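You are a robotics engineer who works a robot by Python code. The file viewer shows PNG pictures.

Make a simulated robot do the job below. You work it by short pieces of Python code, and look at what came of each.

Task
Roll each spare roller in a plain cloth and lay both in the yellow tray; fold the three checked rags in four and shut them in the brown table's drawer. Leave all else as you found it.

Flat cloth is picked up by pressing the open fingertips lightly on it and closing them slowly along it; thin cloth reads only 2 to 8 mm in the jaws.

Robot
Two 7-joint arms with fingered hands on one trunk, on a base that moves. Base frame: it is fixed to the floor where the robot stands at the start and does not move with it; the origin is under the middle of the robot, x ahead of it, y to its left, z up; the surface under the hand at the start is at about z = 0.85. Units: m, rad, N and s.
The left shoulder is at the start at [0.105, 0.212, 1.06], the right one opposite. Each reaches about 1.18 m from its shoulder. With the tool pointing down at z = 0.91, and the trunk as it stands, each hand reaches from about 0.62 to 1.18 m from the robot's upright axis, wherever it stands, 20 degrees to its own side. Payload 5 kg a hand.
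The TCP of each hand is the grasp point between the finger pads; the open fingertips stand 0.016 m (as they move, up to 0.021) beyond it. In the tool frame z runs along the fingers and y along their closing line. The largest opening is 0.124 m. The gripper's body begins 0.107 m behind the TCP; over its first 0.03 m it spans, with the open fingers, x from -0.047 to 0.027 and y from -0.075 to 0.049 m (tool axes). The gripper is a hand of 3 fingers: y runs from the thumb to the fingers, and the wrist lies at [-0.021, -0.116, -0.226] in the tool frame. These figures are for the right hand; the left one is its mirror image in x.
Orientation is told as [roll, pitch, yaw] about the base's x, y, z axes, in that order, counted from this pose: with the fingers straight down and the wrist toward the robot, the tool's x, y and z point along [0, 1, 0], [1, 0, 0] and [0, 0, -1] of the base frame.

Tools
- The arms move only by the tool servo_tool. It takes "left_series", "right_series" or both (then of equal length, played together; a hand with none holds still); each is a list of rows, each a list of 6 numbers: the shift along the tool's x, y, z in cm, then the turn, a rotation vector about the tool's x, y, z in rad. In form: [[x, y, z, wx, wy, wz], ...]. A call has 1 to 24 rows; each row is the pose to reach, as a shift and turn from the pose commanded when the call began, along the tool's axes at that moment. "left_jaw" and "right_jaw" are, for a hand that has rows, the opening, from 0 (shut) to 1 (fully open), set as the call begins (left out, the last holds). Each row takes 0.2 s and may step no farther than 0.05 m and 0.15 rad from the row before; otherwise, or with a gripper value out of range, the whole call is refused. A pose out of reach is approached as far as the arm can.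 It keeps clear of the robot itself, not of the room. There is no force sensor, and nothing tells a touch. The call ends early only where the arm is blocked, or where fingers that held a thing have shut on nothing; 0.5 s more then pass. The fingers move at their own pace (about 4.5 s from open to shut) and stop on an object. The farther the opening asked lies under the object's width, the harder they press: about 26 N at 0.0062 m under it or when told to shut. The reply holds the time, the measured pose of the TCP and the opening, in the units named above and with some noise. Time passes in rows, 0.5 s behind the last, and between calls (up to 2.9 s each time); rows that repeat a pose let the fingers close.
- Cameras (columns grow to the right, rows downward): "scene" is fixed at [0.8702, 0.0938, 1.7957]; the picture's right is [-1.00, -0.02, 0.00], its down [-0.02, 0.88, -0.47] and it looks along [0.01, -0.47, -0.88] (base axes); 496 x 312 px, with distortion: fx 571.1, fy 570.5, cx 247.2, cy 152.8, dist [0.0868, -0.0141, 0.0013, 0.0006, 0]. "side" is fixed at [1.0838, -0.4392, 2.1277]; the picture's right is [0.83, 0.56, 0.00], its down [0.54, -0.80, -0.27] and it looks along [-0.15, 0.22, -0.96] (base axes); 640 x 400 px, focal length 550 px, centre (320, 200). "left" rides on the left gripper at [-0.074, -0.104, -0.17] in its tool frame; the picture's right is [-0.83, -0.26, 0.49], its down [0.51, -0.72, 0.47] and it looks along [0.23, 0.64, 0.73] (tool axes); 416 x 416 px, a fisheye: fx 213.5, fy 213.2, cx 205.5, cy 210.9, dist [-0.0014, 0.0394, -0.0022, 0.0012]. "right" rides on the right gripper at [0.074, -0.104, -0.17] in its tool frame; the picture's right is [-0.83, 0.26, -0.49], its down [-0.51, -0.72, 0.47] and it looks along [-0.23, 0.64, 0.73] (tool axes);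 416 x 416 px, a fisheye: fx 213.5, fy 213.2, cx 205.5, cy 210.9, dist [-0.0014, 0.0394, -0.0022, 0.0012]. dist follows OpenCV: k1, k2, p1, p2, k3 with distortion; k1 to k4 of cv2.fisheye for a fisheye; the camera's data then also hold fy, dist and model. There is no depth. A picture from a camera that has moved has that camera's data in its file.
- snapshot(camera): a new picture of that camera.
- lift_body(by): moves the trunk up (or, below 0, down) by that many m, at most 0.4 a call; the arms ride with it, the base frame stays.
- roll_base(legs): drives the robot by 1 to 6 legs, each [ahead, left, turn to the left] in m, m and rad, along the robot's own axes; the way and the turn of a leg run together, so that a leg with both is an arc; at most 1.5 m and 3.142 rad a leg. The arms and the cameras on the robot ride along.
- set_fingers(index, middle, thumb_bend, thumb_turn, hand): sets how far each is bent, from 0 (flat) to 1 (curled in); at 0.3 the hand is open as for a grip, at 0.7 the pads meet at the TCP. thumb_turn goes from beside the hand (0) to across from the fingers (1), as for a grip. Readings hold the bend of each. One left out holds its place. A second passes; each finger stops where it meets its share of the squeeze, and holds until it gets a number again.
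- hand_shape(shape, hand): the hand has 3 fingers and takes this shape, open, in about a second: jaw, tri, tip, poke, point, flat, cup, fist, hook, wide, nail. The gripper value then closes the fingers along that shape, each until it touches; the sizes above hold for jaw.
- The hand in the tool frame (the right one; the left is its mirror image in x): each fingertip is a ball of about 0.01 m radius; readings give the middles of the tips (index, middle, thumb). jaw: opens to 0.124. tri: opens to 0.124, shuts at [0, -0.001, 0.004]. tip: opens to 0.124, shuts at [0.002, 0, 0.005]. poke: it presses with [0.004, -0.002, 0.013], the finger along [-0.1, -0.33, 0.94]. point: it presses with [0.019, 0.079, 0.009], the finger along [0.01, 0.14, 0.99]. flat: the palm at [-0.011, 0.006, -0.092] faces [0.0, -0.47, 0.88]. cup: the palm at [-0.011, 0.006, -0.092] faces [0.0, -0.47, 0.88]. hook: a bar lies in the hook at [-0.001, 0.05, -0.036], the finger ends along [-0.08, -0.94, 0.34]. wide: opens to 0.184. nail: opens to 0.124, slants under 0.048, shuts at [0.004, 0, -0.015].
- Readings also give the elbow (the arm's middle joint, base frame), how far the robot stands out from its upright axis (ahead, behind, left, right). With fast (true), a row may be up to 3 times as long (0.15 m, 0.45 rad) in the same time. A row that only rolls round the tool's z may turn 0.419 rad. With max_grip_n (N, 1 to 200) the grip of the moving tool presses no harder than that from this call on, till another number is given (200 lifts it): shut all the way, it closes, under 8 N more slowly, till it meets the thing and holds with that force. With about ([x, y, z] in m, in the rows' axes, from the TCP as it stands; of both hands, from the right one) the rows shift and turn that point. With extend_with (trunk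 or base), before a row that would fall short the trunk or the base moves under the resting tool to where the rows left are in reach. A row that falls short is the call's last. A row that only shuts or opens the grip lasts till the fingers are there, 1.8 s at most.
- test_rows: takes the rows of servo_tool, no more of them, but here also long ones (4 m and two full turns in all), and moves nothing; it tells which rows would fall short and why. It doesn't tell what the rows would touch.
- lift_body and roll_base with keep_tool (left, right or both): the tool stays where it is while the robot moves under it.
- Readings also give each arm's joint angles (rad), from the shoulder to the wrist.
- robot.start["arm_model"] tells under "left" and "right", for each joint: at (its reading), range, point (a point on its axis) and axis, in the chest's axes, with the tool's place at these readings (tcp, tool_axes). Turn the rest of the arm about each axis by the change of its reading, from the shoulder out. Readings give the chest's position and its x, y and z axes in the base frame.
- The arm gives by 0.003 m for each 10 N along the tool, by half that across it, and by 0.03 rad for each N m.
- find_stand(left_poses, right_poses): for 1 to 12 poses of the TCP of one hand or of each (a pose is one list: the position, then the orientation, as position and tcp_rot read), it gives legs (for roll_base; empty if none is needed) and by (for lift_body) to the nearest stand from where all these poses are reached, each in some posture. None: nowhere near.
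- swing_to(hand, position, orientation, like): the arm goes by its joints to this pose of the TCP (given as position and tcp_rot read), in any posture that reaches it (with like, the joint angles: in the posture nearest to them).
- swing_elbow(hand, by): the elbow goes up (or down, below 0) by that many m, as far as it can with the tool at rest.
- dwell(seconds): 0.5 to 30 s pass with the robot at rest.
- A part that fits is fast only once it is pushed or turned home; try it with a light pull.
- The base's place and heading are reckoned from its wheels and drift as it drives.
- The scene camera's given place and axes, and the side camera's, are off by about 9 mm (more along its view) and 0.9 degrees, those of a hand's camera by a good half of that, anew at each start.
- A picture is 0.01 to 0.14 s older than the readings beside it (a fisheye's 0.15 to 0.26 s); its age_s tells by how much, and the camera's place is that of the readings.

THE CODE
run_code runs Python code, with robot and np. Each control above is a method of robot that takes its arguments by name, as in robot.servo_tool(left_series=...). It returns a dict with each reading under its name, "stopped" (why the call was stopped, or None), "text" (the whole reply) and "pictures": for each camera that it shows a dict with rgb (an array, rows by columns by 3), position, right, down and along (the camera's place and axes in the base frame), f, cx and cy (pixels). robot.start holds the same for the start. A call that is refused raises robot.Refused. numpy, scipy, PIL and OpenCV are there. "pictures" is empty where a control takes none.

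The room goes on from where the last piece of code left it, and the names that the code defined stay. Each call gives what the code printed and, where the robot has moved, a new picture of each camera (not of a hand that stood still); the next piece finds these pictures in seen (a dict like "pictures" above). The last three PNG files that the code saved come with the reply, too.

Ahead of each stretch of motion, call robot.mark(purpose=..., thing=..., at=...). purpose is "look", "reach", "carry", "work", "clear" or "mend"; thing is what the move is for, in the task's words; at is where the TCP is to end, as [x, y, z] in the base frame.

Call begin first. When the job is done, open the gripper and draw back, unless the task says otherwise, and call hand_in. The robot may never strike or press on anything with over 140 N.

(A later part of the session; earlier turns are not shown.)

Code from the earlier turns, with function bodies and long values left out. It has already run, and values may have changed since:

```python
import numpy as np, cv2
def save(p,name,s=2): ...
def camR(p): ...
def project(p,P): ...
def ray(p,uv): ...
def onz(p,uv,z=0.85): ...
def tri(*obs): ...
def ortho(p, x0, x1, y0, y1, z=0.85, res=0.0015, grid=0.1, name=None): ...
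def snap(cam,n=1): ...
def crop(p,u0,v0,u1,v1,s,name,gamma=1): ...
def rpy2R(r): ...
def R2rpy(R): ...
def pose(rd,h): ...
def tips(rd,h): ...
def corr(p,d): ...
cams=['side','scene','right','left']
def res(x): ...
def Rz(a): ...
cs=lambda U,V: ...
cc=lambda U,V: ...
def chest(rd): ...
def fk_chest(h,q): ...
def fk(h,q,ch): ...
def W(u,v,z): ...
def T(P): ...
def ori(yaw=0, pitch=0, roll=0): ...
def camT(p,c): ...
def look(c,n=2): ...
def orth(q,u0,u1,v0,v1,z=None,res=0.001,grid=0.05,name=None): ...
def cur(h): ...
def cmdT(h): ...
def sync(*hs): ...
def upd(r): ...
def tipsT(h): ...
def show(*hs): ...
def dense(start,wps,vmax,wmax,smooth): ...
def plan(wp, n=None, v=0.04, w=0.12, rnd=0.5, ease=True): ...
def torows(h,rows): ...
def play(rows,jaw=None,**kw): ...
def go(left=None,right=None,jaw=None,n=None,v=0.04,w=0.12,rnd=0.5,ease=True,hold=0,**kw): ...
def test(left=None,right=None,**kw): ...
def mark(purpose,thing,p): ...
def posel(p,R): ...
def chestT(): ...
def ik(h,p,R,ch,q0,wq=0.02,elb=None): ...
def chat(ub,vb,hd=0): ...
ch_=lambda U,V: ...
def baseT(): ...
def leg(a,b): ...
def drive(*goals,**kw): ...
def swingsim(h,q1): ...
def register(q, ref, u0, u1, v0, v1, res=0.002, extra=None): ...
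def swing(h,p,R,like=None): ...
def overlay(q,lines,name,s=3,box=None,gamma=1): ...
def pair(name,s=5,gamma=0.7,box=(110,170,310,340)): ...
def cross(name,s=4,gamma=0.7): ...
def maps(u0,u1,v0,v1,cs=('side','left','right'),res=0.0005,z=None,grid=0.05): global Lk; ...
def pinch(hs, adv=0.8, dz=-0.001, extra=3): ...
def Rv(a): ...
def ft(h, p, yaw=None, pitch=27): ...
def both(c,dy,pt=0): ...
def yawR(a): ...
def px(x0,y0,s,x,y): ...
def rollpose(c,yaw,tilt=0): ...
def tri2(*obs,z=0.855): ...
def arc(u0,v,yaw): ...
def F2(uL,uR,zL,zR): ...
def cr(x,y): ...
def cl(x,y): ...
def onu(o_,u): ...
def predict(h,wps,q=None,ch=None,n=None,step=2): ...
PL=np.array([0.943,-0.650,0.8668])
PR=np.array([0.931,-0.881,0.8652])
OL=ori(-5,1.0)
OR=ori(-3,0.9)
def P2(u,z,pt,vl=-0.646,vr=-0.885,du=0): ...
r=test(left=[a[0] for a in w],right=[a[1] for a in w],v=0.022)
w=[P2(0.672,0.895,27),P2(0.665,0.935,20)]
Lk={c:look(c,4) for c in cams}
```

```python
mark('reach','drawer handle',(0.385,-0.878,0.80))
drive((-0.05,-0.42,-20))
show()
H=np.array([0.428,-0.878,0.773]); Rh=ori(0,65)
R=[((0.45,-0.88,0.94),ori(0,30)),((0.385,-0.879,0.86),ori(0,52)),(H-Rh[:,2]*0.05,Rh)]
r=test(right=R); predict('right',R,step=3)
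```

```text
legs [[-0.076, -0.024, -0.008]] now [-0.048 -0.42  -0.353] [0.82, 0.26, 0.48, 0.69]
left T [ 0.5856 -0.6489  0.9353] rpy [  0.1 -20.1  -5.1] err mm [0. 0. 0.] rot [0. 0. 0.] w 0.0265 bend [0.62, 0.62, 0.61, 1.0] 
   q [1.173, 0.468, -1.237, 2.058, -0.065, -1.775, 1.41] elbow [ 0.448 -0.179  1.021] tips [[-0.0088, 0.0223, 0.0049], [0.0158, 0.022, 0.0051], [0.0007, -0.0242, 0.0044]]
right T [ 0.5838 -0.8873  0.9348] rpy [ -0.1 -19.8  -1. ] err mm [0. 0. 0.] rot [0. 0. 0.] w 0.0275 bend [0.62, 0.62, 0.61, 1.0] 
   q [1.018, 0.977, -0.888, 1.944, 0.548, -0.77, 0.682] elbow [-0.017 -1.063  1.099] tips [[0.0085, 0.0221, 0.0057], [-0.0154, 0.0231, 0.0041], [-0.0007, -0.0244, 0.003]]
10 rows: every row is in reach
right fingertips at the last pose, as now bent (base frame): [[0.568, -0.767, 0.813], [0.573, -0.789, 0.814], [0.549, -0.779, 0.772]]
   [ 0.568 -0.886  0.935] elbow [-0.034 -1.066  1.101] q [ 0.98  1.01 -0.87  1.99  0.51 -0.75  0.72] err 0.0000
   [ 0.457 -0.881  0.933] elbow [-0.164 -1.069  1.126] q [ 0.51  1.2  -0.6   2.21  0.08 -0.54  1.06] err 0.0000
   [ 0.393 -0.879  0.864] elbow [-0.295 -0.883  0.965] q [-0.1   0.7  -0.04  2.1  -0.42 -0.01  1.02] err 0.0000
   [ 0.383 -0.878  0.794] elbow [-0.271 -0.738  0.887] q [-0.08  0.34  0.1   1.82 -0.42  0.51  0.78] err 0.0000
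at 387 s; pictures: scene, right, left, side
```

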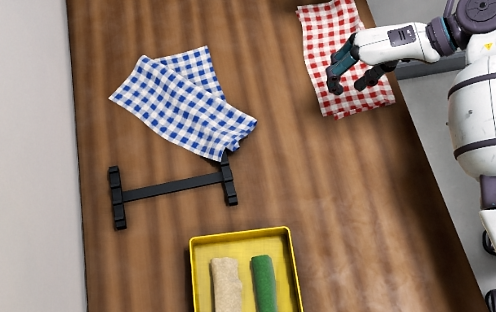

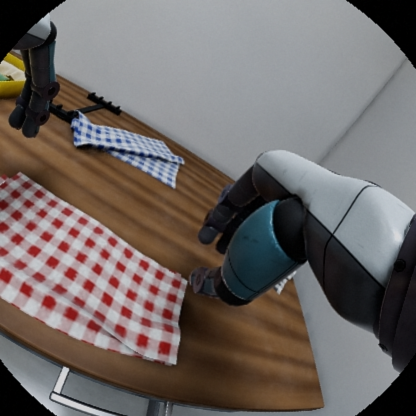

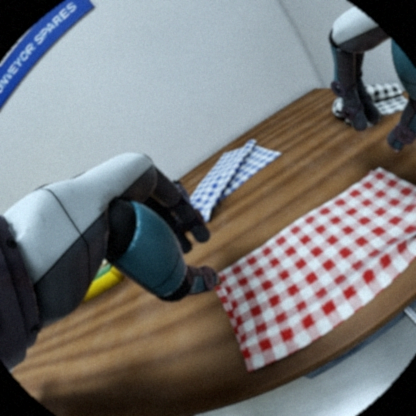

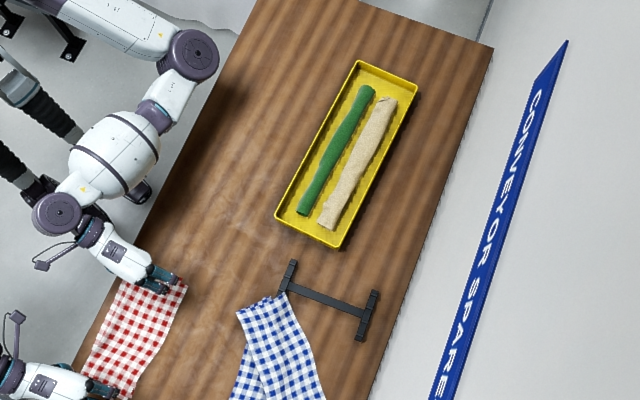

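```python
Rh=ori(0,58)
R=[((0.45,-0.88,0.94),ori(0,30)),((0.388,-0.879,0.86),ori(0,48)),(H-Rh[:,2]*0.045,Rh)]
P=[(H,Rh),(H+[-0.10,0,0],ori(0,48)),(H+[-0.30,0,0],ori(0,32))]
r=test(right=R+P); predict('right',R+P,step=3)
assert 'fall short' not in r['text']
go(right=R,jaw=0.03)
show('right')
Lk={c:look(c,3) for c in cams}
q=Lk['right']
overlay(q,[[(0.428,-0.807,0.773),(0.428,-0.949,0.773)],[(0.462,-0.67,0.852),(0.462,-0.8,0.852),(0.462,-0.95,0.852),(0.462,-1.17,0.852)]],'a.png',s=2.5,gamma=0.6)
```

```text
18 rows: every row is in reach
right fingertips at the last pose, as now bent (base frame): [[0.326, -0.818, 0.781], [0.331, -0.84, 0.783], [0.289, -0.834, 0.759]]
   [ 0.568 -0.886  0.935] elbow [-0.034 -1.066  1.101] q [ 0.98  1.01 -0.87  1.98  0.51 -0.75  0.72] err 0.0000
   [ 0.458 -0.881  0.932] elbow [-0.162 -1.07   1.126] q [ 0.53  1.2  -0.61  2.21  0.09 -0.54  1.05] err 0.0000
   [ 0.393 -0.879  0.849] elbow [-0.293 -0.882  0.963] q [-0.09  0.7  -0.05  2.08 -0.42 -0.    1.01] err 0.0000
   [ 0.402 -0.878  0.775] elbow [-0.268 -0.789  0.901] q [-0.05  0.45 -0.    1.85 -0.46  0.29  0.87] err 0.0000
   [ 0.29  -0.878  0.773] elbow [-0.368 -0.825  0.984] q [-0.32  0.61  0.07  2.04 -0.43  0.16  0.94] err 0.0000
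   [ 0.171 -0.878  0.773] elbow [-0.447 -0.829  1.082] q [-0.64  0.69  0.23  2.16 -0.41  0.14  0.97] err 0.0000
   [ 0.128 -0.878  0.773] elbow [-0.469 -0.826  1.12 ] q [-0.76  0.69  0.29  2.19 -0.4   0.15  0.98] err 0.0000
right T [ 0.3888 -0.8778  0.797 ] rpy [ -0.1 -58.1   0. ] err mm [-1.   0.2  0.2] rot [-0.001 -0.002 -0.001] w 0.0308 bend [0.6, 0.61, 0.6, 1.0] 
   q [-0.079, 0.358, 0.101, 1.892, -0.712, 0.37, 1.08] elbow [-0.273 -0.746  0.89 ] tips [[0.0095, 0.0247, 0.0048], [-0.0145, 0.0248, 0.0036], [0.0002, -0.0253, 0.0038]]
at 390 s; pictures: scene, right, side, a.png
```

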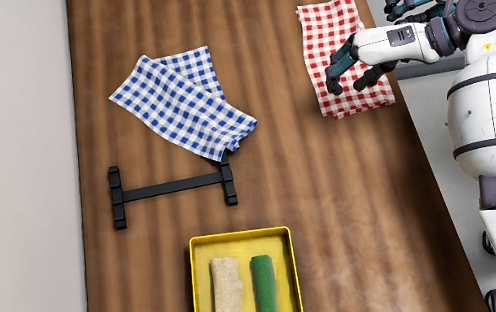

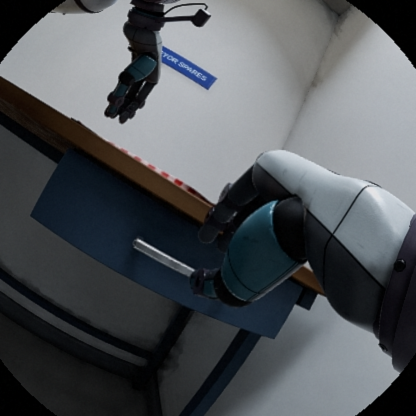

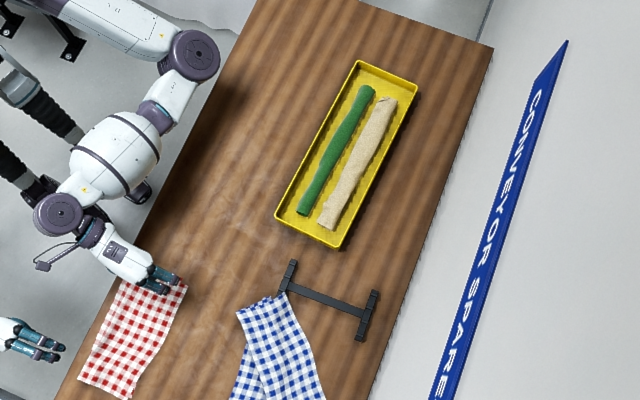

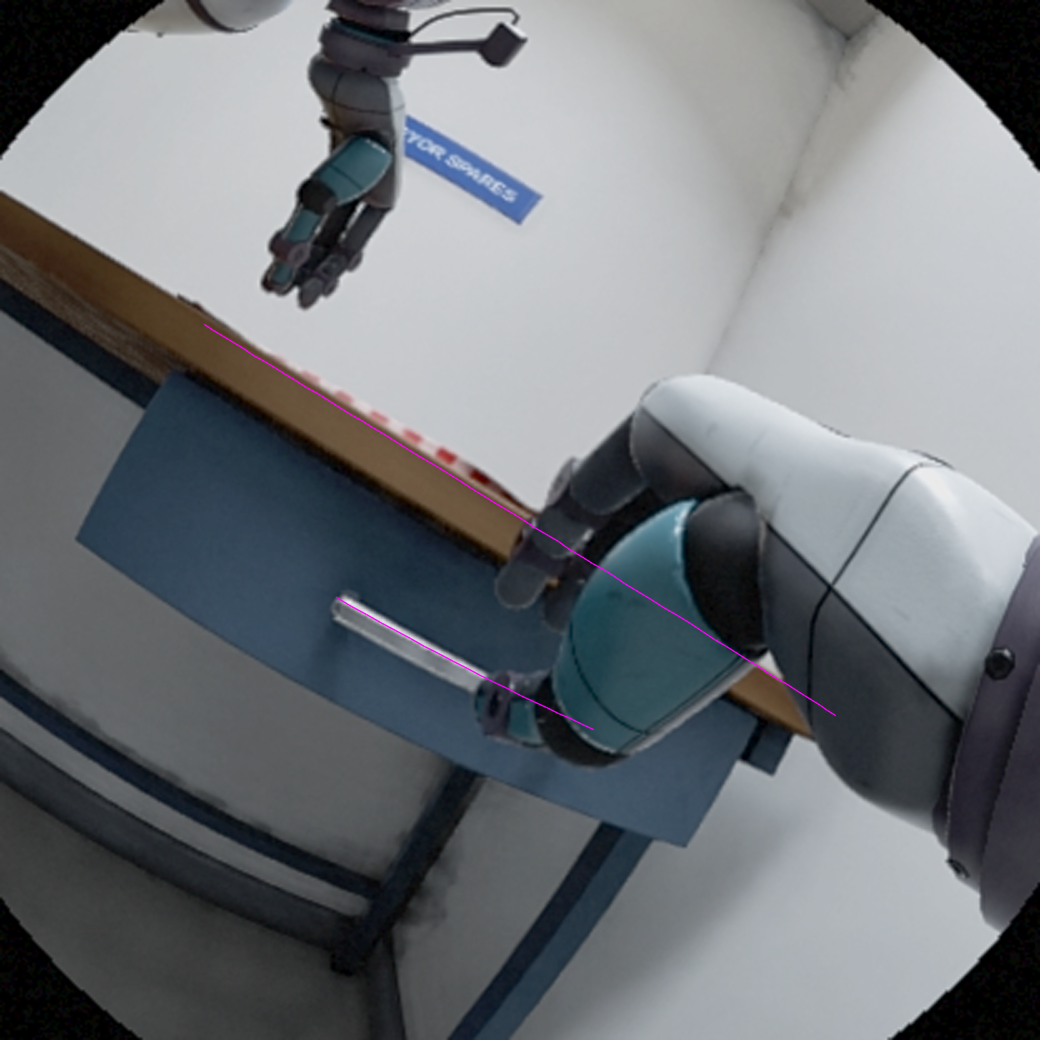

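```python
H=np.array([0.4305,-0.878,0.7675])
mark('reach','drawer handle',H)
go(right=[(H,Rh)],n=4)
go(right=[(H,Rh)],n=4,jaw=0.0)
show('right')
mark('work','drawer',H+[-0.2,0,0])
go(right=[(H+[-0.03,0,0],ori(0,57))],n=3)
show('right')
assert np.linalg.norm(cur('right')[0]-cmdT('right')[0])<0.012
go(right=[(H+[-0.20,0,0],ori(0,44))],v=0.025)
show('right')
```

```text
right T [ 0.4299 -0.8779  0.7684] rpy [ -0.1 -58.2   0.1] err mm [-0.6  0.1  0.9] rot [-0.001 -0.004  0.001] w 0.0128 bend [0.67, 0.66, 0.66, 1.0] 
   q [0.021, 0.321, 0.059, 1.777, -0.717, 0.394, 1.038] elbow [-0.23  -0.743  0.871] tips [[0.0081, 0.0147, 0.0041], [-0.0147, 0.0159, 0.0049], [0.0003, -0.0152, 0.0035]]
right T [ 0.4008 -0.8778  0.771 ] rpy [  0.4 -57.5  -0.2] err mm [0.3 0.2 3.5] rot [ 0.004 -0.009  0.002] w 0.009 bend [0.7, 0.67, 0.69, 1.0] 
   q [-0.04, 0.344, 0.08, 1.82, -0.7, 0.396, 1.047] elbow [-0.256 -0.744  0.882] tips [[0.0078, 0.0122, 0.0026], [-0.015, 0.0137, 0.0044], [0.0011, -0.005, 0.0006]]
right T [ 0.2312 -0.8774  0.7734] rpy [  0.3 -44.8  -0. ] err mm [0.7 0.6 5.9] rot [ 0.004 -0.014  0.003] w 0.0085 bend [0.7, 0.66, 0.72, 1.0] 
   q [-0.445, 0.508, 0.209, 2.068, -0.679, 0.295, 1.15] elbow [-0.409 -0.769  0.995] tips [[0.0082, 0.0125, 0.0042], [-0.0163, 0.0147, 0.0059], [0.0, -0.0001, -0.0019]]
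at 397 s; pictures: scene, right, side
```

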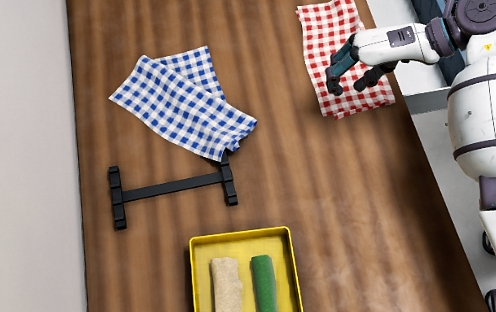

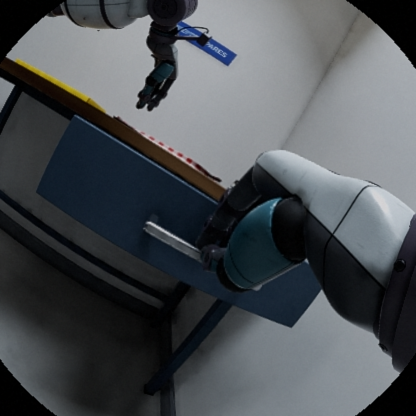

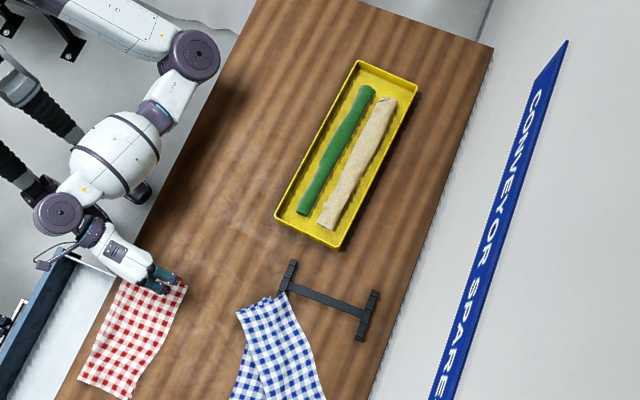

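```python
mark('work','drawer',H+[-0.31,0,0.004])
r=go(right=[(H+[-0.26,0,0.004],ori(0,42))],v=0.018)
show('right')
if not r.get('stopped') and abs(cur('right')[0][0]-cmdT('right')[0][0])<0.003:
    r=go(right=[(H+[-0.30,0,0.004],ori(0,41))],v=0.014); show('right')
Lk={c:look(c,3) for c in cams}
orth(Lk['side'],0.05,0.65,-1.15,-0.55,z=0.80,res=0.0007,name='o0.png')
```

```text
right T [ 0.1711 -0.8777  0.774 ] rpy [  0.2 -42.4   0. ] err mm [0.6 0.3 2.5] rot [ 0.002 -0.007  0.002] w 0.0083 bend [0.7, 0.66, 0.72, 1.0] 
   q [-0.576, 0.476, 0.298, 2.1, -0.686, 0.36, 1.155] elbow [-0.447 -0.744  1.03 ] tips [[0.0082, 0.0125, 0.0042], [-0.0163, 0.0147, 0.0059], [0.0, -0.0001, -0.0019]]
right T [ 0.1314 -0.8778  0.7742] rpy [ -0.3 -41.4   0.5] err mm [0.9 0.2 2.7] rot [-0.004 -0.006  0.005] w 0.0085 bend [0.7, 0.66, 0.72, 1.0] 
   q [-0.653, 0.445, 0.356, 2.107, -0.667, 0.422, 1.126] elbow [-0.467 -0.724  1.052] tips [[0.0082, 0.0125, 0.0042], [-0.0167, 0.015, 0.0051], [0.0, -0.0001, -0.0019]]
at 400 s; pictures: scene, right, side, o0.png
```

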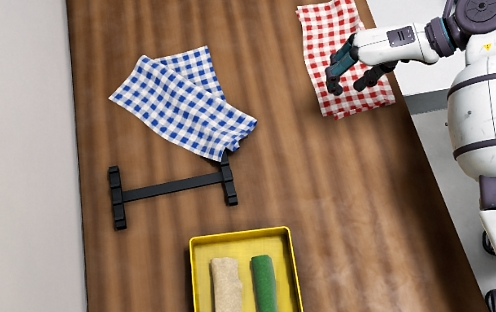

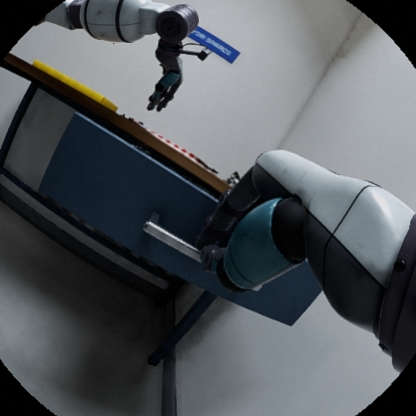

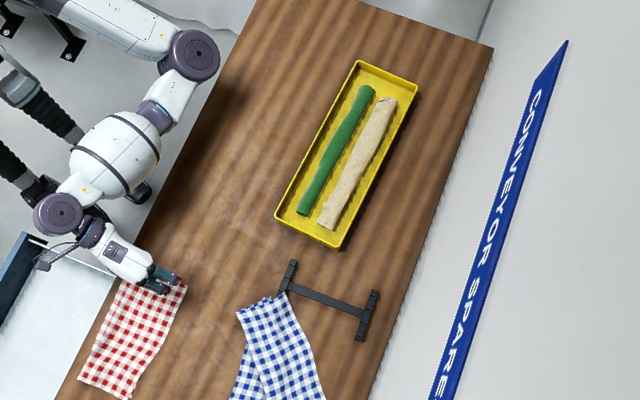

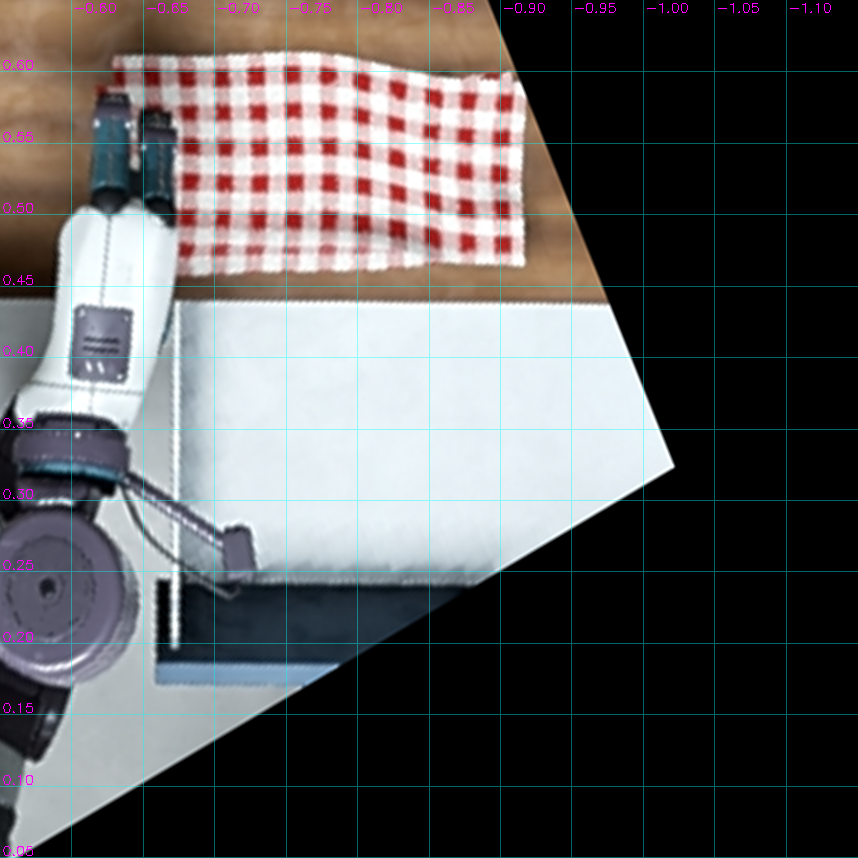

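```python
p,R_=cmdT('right')
mark('clear','drawer handle',(0.10,-0.878,0.88))
go(right=[(p,R_)],n=5,jaw=0.036)
OL=ori(-90,1.0); OR=ori(90,0.8)
R=[(p-R_[:,2]*0.04,R_),((0.11,-0.875,0.885),ori(5,32)),((0.33,-0.85,0.94),ori(40,14)),((0.54,-0.80,0.945),ori(78,3)),((0.594,-0.765,0.905),OR)]
pl,Rl_=cmdT('left')
L=[(pl,Rl_),((0.575,-0.65,0.94),ori(-15,17)),((0.54,-0.67,0.945),ori(-45,9)),((0.505,-0.73,0.935),ori(-80,2)),((0.502,-0.765,0.905),OL)]
r=test(left=L,right=R,w=0.14); predict('left',L,step=3); predict('right',R,step=3)
```

```text
18 rows: every row is in reach
left fingertips at the last pose, as now bent (base frame): [[0.645, -0.666, 0.901], [0.67, -0.66, 0.901], [0.645, -0.619, 0.901]]
right fingertips at the last pose, as now bent (base frame): [[0.726, -0.598, 0.902], [0.749, -0.594, 0.902], [0.746, -0.652, 0.902]]
   [ 0.583 -0.649  0.936] elbow [ 0.449 -0.172  1.025] q [ 1.17  0.48 -1.23  2.07 -0.03 -1.74  1.39] err 0.0000
   [ 0.563 -0.657  0.942] elbow [ 0.458 -0.133  1.049] q [ 1.21  0.57 -1.22  2.12  0.19 -1.5   1.2 ] err 0.0000
   [ 0.541 -0.671  0.944] elbow [ 0.471 -0.115  1.077] q [ 1.27  0.63 -1.23  2.11  0.45 -1.28  0.95] err 0.0000
   [ 0.521 -0.702  0.94 ] elbow [ 0.488 -0.132  1.101] q [ 1.35  0.6  -1.28  2.02  0.72 -1.11  0.62] err 0.0000
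   [ 0.505 -0.741  0.924] elbow [ 0.504 -0.175  1.115] q [ 1.42  0.52 -1.33  1.88  1.02 -1.01  0.22] err 0.0000
   [ 0.502 -0.765  0.905] elbow [ 0.505 -0.203  1.111] q [ 1.43  0.46 -1.36  1.78  1.12 -0.98  0.04] err 0.0000
   [ 0.12  -0.878  0.784] elbow [-0.476 -0.721  1.064] q [-0.69  0.44  0.38  2.13 -0.66  0.42  1.13] err 0.0000
   [ 0.125 -0.874  0.882] elbow [-0.481 -0.868  1.21 ] q [-1.    0.8   0.57  2.38 -0.62  0.17  1.35] err 0.0000
   [ 0.234 -0.861  0.916] elbow [-0.317 -1.049  1.282] q [-1.15  1.33  0.85  2.36 -1.44  0.15  2.42] err 0.0000
   [ 0.349 -0.845  0.94 ] elbow [-0.139 -1.112  1.307] q [-1.07  1.72  0.96  2.17 -1.18  0.41  2.32] err 0.0000
   [ 0.459 -0.819  0.943] elbow [ 0.028 -1.106  1.317] q [-1.15  2.07  1.12  1.88 -0.92  0.66  2.03] err 0.0000
   [ 0.562 -0.785  0.928] elbow [ 0.183 -1.042  1.324] q [-1.15  2.42  1.1   1.52 -0.74  0.92  1.71] err 0.0000
   [ 0.594 -0.765  0.905] elbow [ 0.236 -1.003  1.325] q [-1.15  2.56  1.03  1.38 -0.64  0.97  1.56] err 0.0000
at 402 s; pictures: scene, right, side
```

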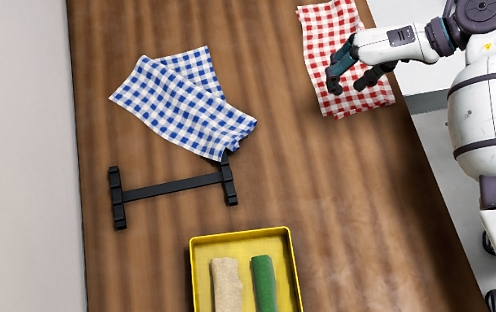

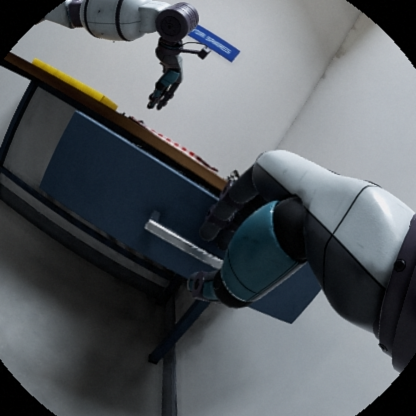

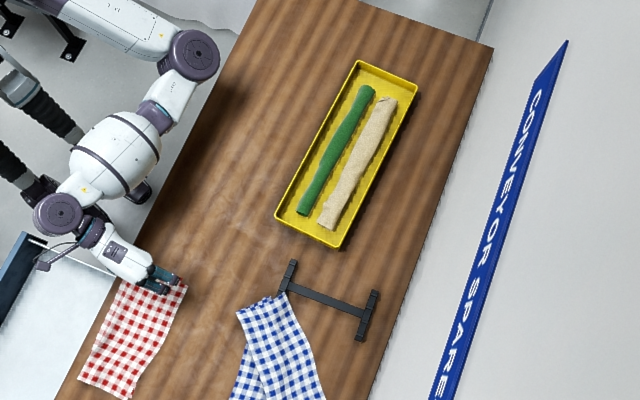

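```python
p,R_=cmdT('right')
R=[(p-R_[:,2]*0.035,R_),((0.125,-0.87,0.868),ori(0,50)),((0.25,-0.85,0.87),ori(0,55)),((0.40,-0.83,0.885),ori(5,48)),((0.50,-0.81,0.93),ori(25,22)),((0.57,-0.785,0.935),ori(68,4)),((0.594,-0.765,0.905),OR)]
predict('right',R,step=2)
```

```text
[ 0.12  -0.878  0.784] elbow [-0.476 -0.721  1.064] q [-0.69  0.44  0.38  2.13 -0.66  0.42  1.13] err 0.0000
   [ 0.125 -0.871  0.848] elbow [-0.483 -0.691  1.068] q [-0.71  0.38  0.46  2.22 -0.61  0.49  1.13] err 0.0000
   [ 0.189 -0.86   0.869] elbow [-0.452 -0.704  1.025] q [-0.59  0.39  0.37  2.24 -0.63  0.42  1.13] err 0.0000
   [ 0.268 -0.848  0.872] elbow [-0.404 -0.755  0.984] q [-0.43  0.47  0.23  2.22 -0.67  0.27  1.15] err 0.0000
   [ 0.346 -0.837  0.88 ] elbow [-0.34  -0.868  0.986] q [-0.24  0.7   0.02  2.21 -0.64  0.02  1.22] err 0.0000
   [ 0.413 -0.827  0.891] elbow [-0.247 -0.991  1.039] q [ 0.07  0.98 -0.29  2.19 -0.48 -0.19  1.25] err 0.0000
   [ 0.456 -0.819  0.91 ] elbow [-0.141 -1.08   1.141] q [ 0.7   1.22 -0.88  2.16  0.02 -0.26  1.03] err 0.0000
   [ 0.495 -0.811  0.927] elbow [-0.053 -1.105  1.211] q [ 1.38  1.2  -1.47  2.06  0.84 -0.29  0.41] err 0.0000
   [ 0.52  -0.803  0.931] elbow [-0.002 -1.103  1.223] q [ 1.54  1.11 -1.54  1.94  1.53 -0.41 -0.31] err 0.0000
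   [ 0.54  -0.796  0.933] elbow [ 0.046 -1.091  1.213] q [ 1.55  1.01 -1.48  1.81  1.8  -0.65 -0.69] err 0.0000
   [ 0.561 -0.788  0.934] elbow [ 0.101 -1.072  1.21 ] q [ 1.59  0.89 -1.46  1.67  1.91 -0.88 -0.9 ] err 0.0000
   [ 0.578 -0.778  0.924] elbow [ 0.151 -1.046  1.204] q [ 1.61  0.77 -1.46  1.52  1.97 -1.07 -1.11] err 0.0000
   [ 0.592 -0.767  0.908] elbow [ 0.191 -1.02   1.196] q [ 1.61  0.67 -1.47  1.4   1.99 -1.21 -1.31] err 0.0000
   [ 0.594 -0.765  0.905] elbow [ 0.197 -1.015  1.195] q [ 1.61  0.65 -1.47  1.38  2.   -1.23 -1.34] err 0.0000
at 402 s; pictures: none, as the robot has not moved
```

```python
pl,Rl_=cmdT('left')
L=[(pl,Rl_),((0.582,-0.648,0.937),ori(-8,19)),((0.572,-0.645,0.94),ori(-20,15)),((0.555,-0.645,0.945),ori(-40,10)),((0.525,-0.665,0.945),ori(-65,4)),((0.504,-0.735,0.935),ori(-84,2)),((0.502,-0.765,0.905),OL)]
r=test(left=L,right=R,w=0.14)
assert 'fall short' not in r['text']
mark('reach','red checked rag',(0.548,-0.765,0.905))
go(left=L,right=R,w=0.14,jaw=0.046)
show()
maps(0.15,0.7,-1.15,-0.55,z=0.855,cs=('left','right'),res=0.0006)
```

```text
24 rows: every row is in reach
left fingertips at the last pose, as now bent (base frame): [[0.645, -0.666, 0.901], [0.67, -0.66, 0.901], [0.645, -0.619, 0.901]]
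right fingertips at the last pose, as now bent (base frame): [[0.726, -0.598, 0.902], [0.749, -0.594, 0.902], [0.746, -0.652, 0.902]]
left T [ 0.5009 -0.7646  0.9053] rpy [  0.   -1.  -90.2] err mm [-1.1  0.4  0.3] rot [ 0.    -0.    -0.004] w 0.0464 bend [0.55, 0.55, 0.55, 1.0] 
   q [1.435, 0.464, -1.367, 1.784, 1.124, -0.974, 0.042] elbow [ 0.507 -0.203  1.115] tips [[-0.0095, 0.033, 0.005], [0.0146, 0.0329, 0.005], [0.0003, -0.0345, 0.0036]]
right T [ 0.5934 -0.7652  0.9056] rpy [-0.1 -0.7 89.9] err mm [-0.6 -0.2  0.6] rot [-0.002 -0.002 -0.002] w 0.0445 bend [0.55, 0.55, 0.56, 1.0] 
   q [1.602, 0.656, -1.464, 1.388, 1.988, -1.234, -1.339] elbow [ 0.195 -1.015  1.194] tips [[0.0089, 0.0318, 0.0051], [-0.0145, 0.0326, 0.0056], [-0.0002, -0.034, 0.0038]]
at 408 s; pictures: scene, right, left, side, o0.png, o1.png
```

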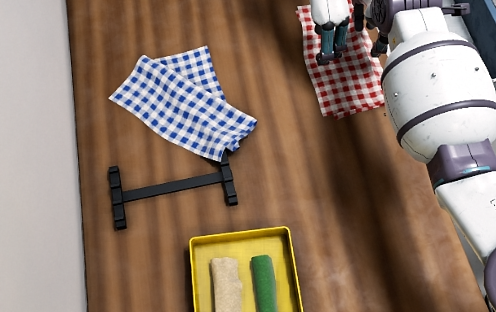

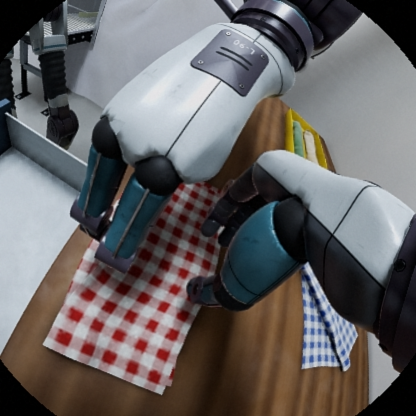

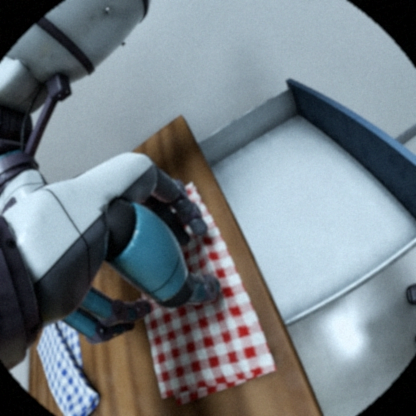

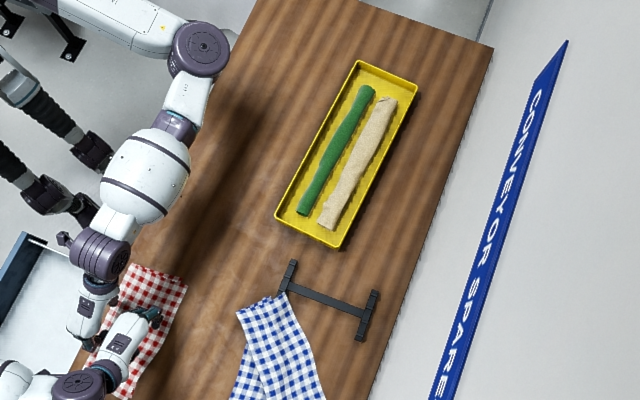

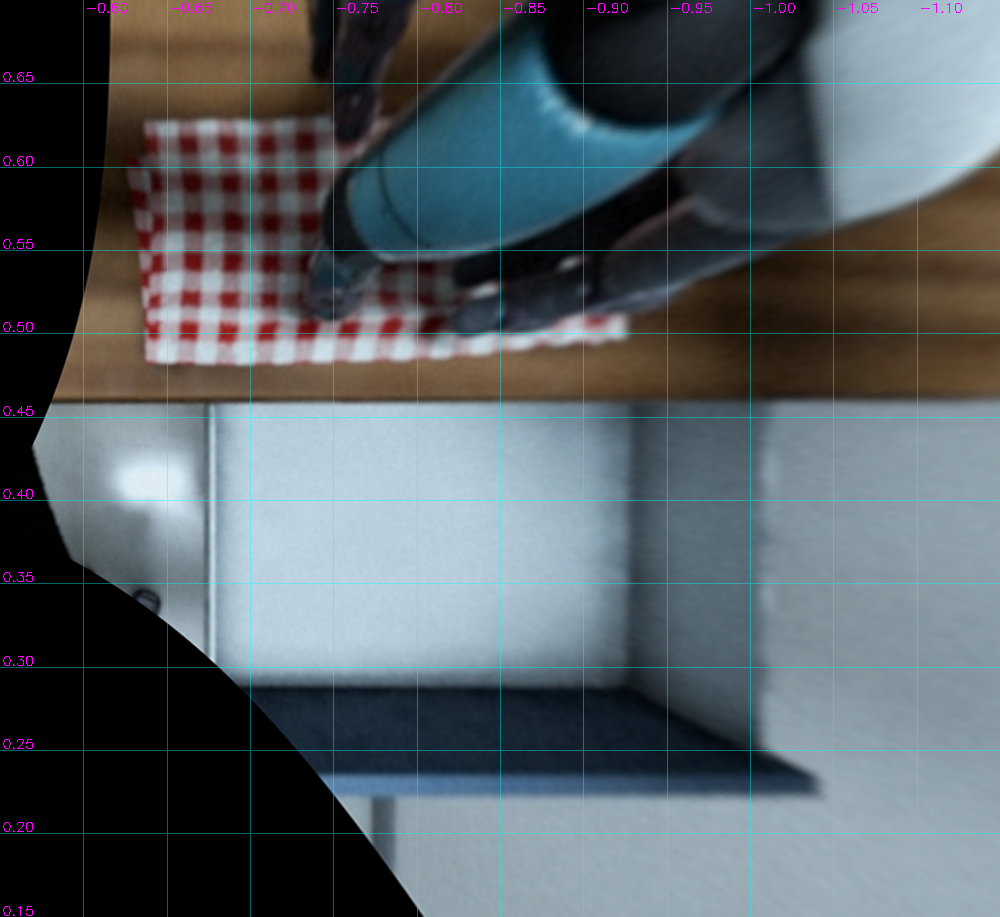

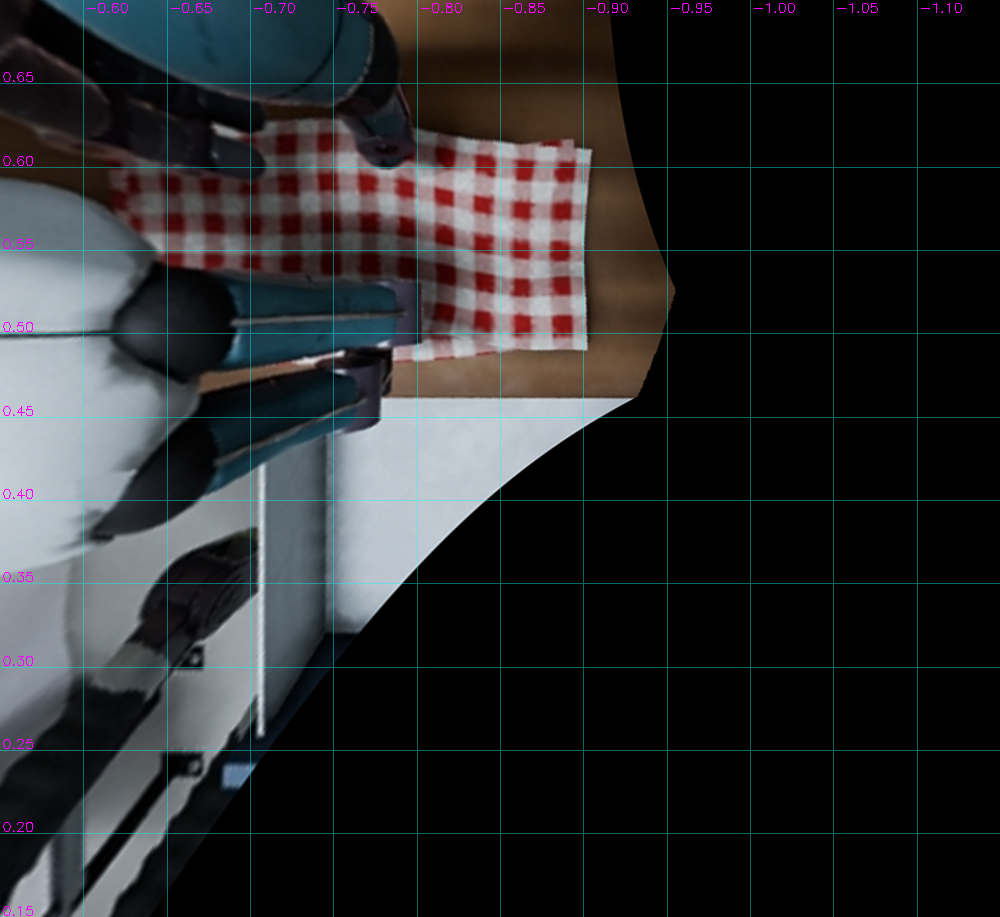

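```python
PL=np.array([0.503,-0.774,0.8668]); PR=np.array([0.591,-0.760,0.8653])
mark('reach','red checked rag',(PL+PR)/2)
go(left=[(PL+[0,0,0.01],OL),(PL,OL)],right=[(PR+[0,0,0.01],OR),(PR,OR)],n=5)
show(); print(tipsT('left'),tipsT('right'))
mark('work','red checked rag',(0.547,-0.767,0.91))
go(left=[(PL,OL)],right=[(PR,OR)],n=8,ease=False,jaw=0.0,max_grip_n=11)
show()
maps(0.42,0.7,-0.98,-0.55,z=0.857,cs=('left','right'),res=0.0005)
```

```text
left T [ 0.5018 -0.7737  0.8708] rpy [  0.2  -0.9 -90.2] err mm [-1.2  0.3  4. ] rot [ 0.001 -0.004 -0.003] w 0.0468 bend [0.55, 0.55, 0.55, 1.0] 
   q [1.407, 0.44, -1.393, 1.728, 1.1, -0.93, 0.019] elbow [ 0.501 -0.213  1.1  ] tips [[-0.0095, 0.033, 0.005], [0.0146, 0.0329, 0.005], [0.0009, -0.0347, 0.0044]]
right T [ 0.59   -0.7594  0.8696] rpy [-0.3 -0.6 89.8] err mm [-1.   0.6  4.3] rot [-0.004 -0.005 -0.004] w 0.0452 bend [0.55, 0.55, 0.55, 1.0] 
   q [1.569, 0.642, -1.485, 1.368, 1.976, -1.192, -1.367] elbow [ 0.196 -1.01   1.178] tips [[0.0089, 0.0318, 0.0051], [-0.0145, 0.0326, 0.0056], [-0.0002, -0.034, 0.0038]]
[[ 0.4922 -0.8067  0.8663]
 [ 0.5163 -0.8067  0.8664]
 [ 0.5028 -0.739   0.8658]] [[ 0.5813 -0.7276  0.8648]
 [ 0.6047 -0.7268  0.8644]
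 [ 0.5901 -0.7934  0.8655]]
left T [ 0.5026 -0.7739  0.8718] rpy [  0.3  -1.2 -90.3] err mm [-0.4  0.1  5. ] rot [-0.004 -0.006 -0.005] w 0.0 bend [0.69, 0.7, 0.7, 1.0] 
   q [1.407, 0.442, -1.391, 1.731, 1.098, -0.929, 0.019] elbow [ 0.501 -0.212  1.1  ] tips [[-0.0076, 0.0059, 0.0066], [0.0154, 0.0059, 0.0064], [0.0008, -0.0136, 0.0038]]
right T [ 0.5901 -0.7597  0.8698] rpy [-0.3 -0.7 89.8] err mm [-0.9  0.3  4.5] rot [-0.002 -0.005 -0.004] w 0.0 bend [0.7, 0.7, 0.7, 1.0] 
   q [1.569, 0.644, -1.485, 1.37, 1.977, -1.194, -1.367] elbow [ 0.196 -1.01   1.178] tips [[0.0087, 0.0081, 0.0056], [-0.0157, 0.0074, 0.0045], [0.0003, -0.0129, 0.0036]]
at 414 s; pictures: scene, right, left, side, o0.png, o1.png
```

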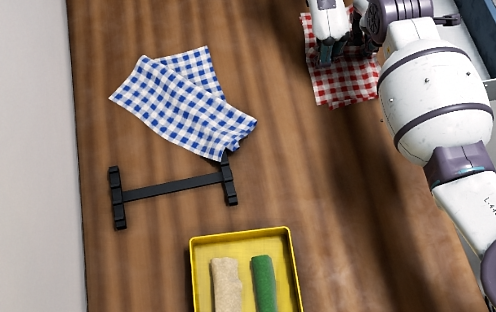

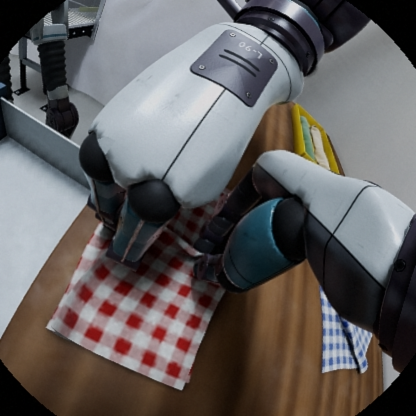

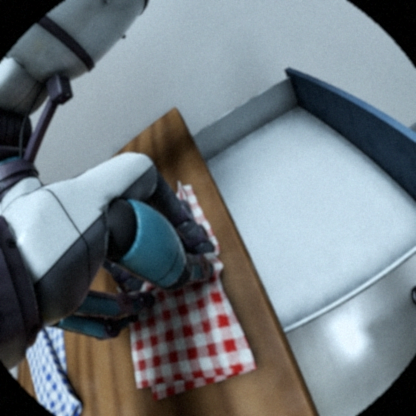

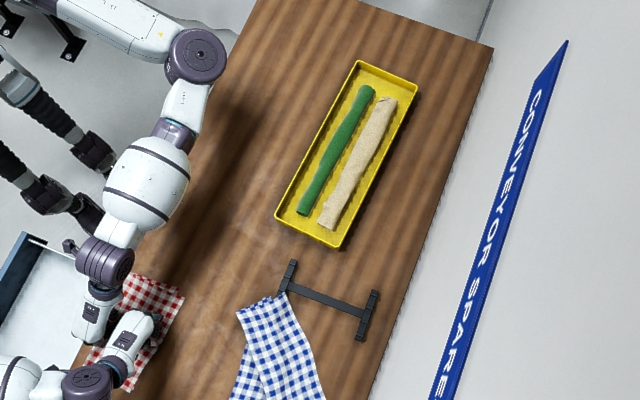

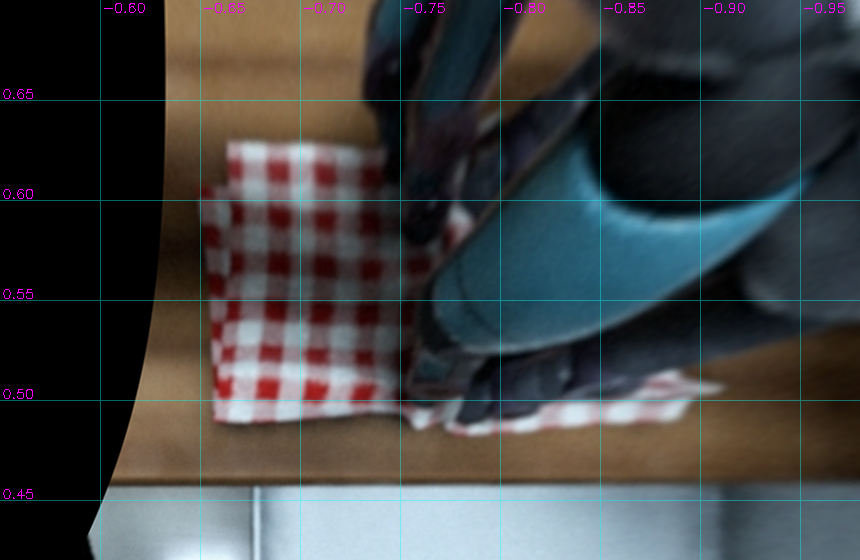

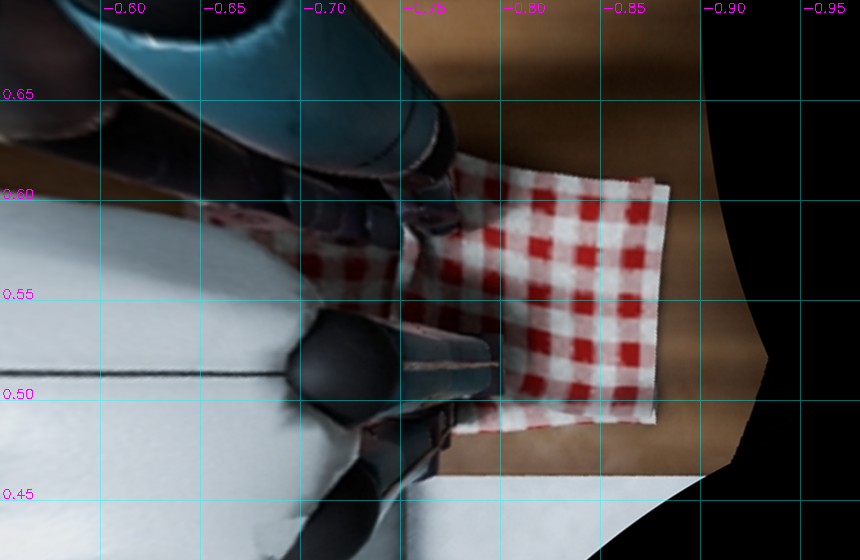

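```python
DU=0.046; DV=0.007
def Q2(u,v,z,t):
    # pair of facing hands; t>0: fingers swing to the right
    return ((u-DU,v-DV,z+0.001),ori(-90,1+t)),((u+DU,v+DV,z),ori(90,1-t))
w=[Q2(0.547,-0.767,0.90,0),Q2(0.54,-0.77,1.012,0)]
mark('work','red checked rag',(0.54,-0.77,1.012))
go(left=[a[0] for a in w],right=[a[1] for a in w],v=0.022)
show()
w=[Q2(0.42,-0.86,1.0,8),Q2(0.352,-0.99,0.94,18),Q2(0.352,-1.035,0.89,20),Q2(0.352,-0.985,0.825,22),Q2(0.352,-0.935,0.775,24),Q2(0.352,-0.92,0.766,24)]
r=test(left=[a[0] for a in w],right=[a[1] for a in w],v=0.025); predict('left',[a[0] for a in w]); predict('right',[a[1] for a in w])
Lk={c:look(c,2) for c in cams}
save(Lk['right'],'a.png',2); save(Lk['left'],'b.png',2)
```

```text
left T [ 0.4934 -0.7761  1.0135] rpy [  0.1  -1.  -90.3] err mm [-0.6  0.9  0.5] rot [-0.001 -0.002 -0.005] w 0.0 bend [0.69, 0.71, 0.7, 1.0] 
   q [1.555, 0.443, -1.299, 1.843, 1.213, -1.101, 0.113] elbow [ 0.528 -0.219  1.164] tips [[-0.0076, 0.0059, 0.0066], [0.0153, 0.005, 0.0066], [0.0008, -0.0136, 0.0038]]
right T [ 0.5844 -0.7632  1.012 ] rpy [-0.1 -0.7 89.8] err mm [-1.6 -0.2 -0. ] rot [-0.005 -0.002 -0.004] w 0.0 bend [0.7, 0.7, 0.7, 1.0] 
   q [1.719, 0.703, -1.431, 1.491, 2.033, -1.312, -1.222] elbow [ 0.189 -1.033  1.241] tips [[0.0087, 0.0081, 0.0056], [-0.0157, 0.0074, 0.0045], [0.0003, -0.0129, 0.0036]]
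24 rows: every row is in reach
left fingertips at the last pose, as now bent (base frame): [[0.485, -0.85, 0.765], [0.507, -0.845, 0.764], [0.49, -0.83, 0.758]]
right fingertips at the last pose, as now bent (base frame): [[0.569, -0.805, 0.76], [0.592, -0.801, 0.76], [0.581, -0.822, 0.769]]
   [ 0.482 -0.786  1.012] elbow [ 0.526 -0.227  1.159] q [ 1.55  0.43 -1.3   1.85  1.18 -1.09  0.14] err 0.0000
   [ 0.424 -0.829  1.006] elbow [ 0.517 -0.262  1.137] q [ 1.51  0.35 -1.32  1.9   1.05 -1.06  0.27] err 0.0000
   [ 0.371 -0.879  0.994] elbow [ 0.501 -0.306  1.108] q [ 1.45  0.25 -1.34  1.9   0.89 -1.03  0.38] err 0.0000
   [ 0.336 -0.94   0.967] elbow [ 0.473 -0.351  1.075] q [ 1.38  0.14 -1.37  1.82  0.75 -0.95  0.41] err 0.0000
   [ 0.31  -1.     0.933] elbow [ 0.439 -0.392  1.045] q [ 1.31  0.04 -1.39  1.69  0.62 -0.84  0.42] err 0.0000
   [ 0.306 -1.027  0.879] elbow [ 0.413 -0.403  1.018] q [ 1.24 -0.   -1.42  1.57  0.55 -0.71  0.4 ] err 0.0000
   [ 0.306 -0.985  0.821] elbow [ 0.4   -0.353  0.981] q [ 1.14  0.09 -1.44  1.61  0.47 -0.62  0.39] err 0.0000
   [ 0.306 -0.937  0.773] elbow [ 0.386 -0.298  0.954] q [ 1.06  0.18 -1.45  1.65  0.4  -0.52  0.38] err 0.0000
   [ 0.306 -0.927  0.767] elbow [ 0.385 -0.288  0.952] q [ 1.05  0.2  -1.45  1.66  0.39 -0.51  0.38] err 0.0000
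   [ 0.574 -0.772  1.011] elbow [ 0.178 -1.039  1.242] q [ 1.72  0.73 -1.43  1.51  2.03 -1.32 -1.22] err 0.0000
   [ 0.516 -0.815  1.005] elbow [ 0.122 -1.07   1.251] q [ 1.72  0.86 -1.45  1.65  1.98 -1.32 -1.21] err 0.0000
   [ 0.463 -0.865  0.993] elbow [ 0.066 -1.093  1.258] q [ 1.72  0.99 -1.47  1.76  1.93 -1.33 -1.23] err 0.0000
   [ 0.428 -0.926  0.966] elbow [ 0.024 -1.104  1.259] q [ 1.7   1.08 -1.5   1.77  1.86 -1.34 -1.3 ] err 0.0000
   [ 0.402 -0.986  0.932] elbow [-0.007 -1.109  1.258] q [ 1.67  1.14 -1.53  1.74  1.79 -1.33 -1.38] err 0.0000
   [ 0.398 -1.013  0.878] elbow [-0.005 -1.106  1.243] q [ 1.62  1.13 -1.57  1.68  1.73 -1.27 -1.44] err 0.0000
   [ 0.398 -0.971  0.82 ] elbow [ 0.014 -1.099  1.22 ] q [ 1.56  1.08 -1.61  1.72  1.62 -1.17 -1.34] err 0.0000
   [ 0.398 -0.923  0.772] elbow [ 0.038 -1.089  1.196] q [ 1.51  1.01 -1.65  1.75  1.51 -1.1  -1.22] err 0.0000
   [ 0.398 -0.913  0.766] elbow [ 0.042 -1.087  1.192] q [ 1.5   1.   -1.66  1.75  1.5  -1.09 -1.2 ] err 0.0000
at 418 s; pictures: scene, right, left, side, a.png, b.png
```

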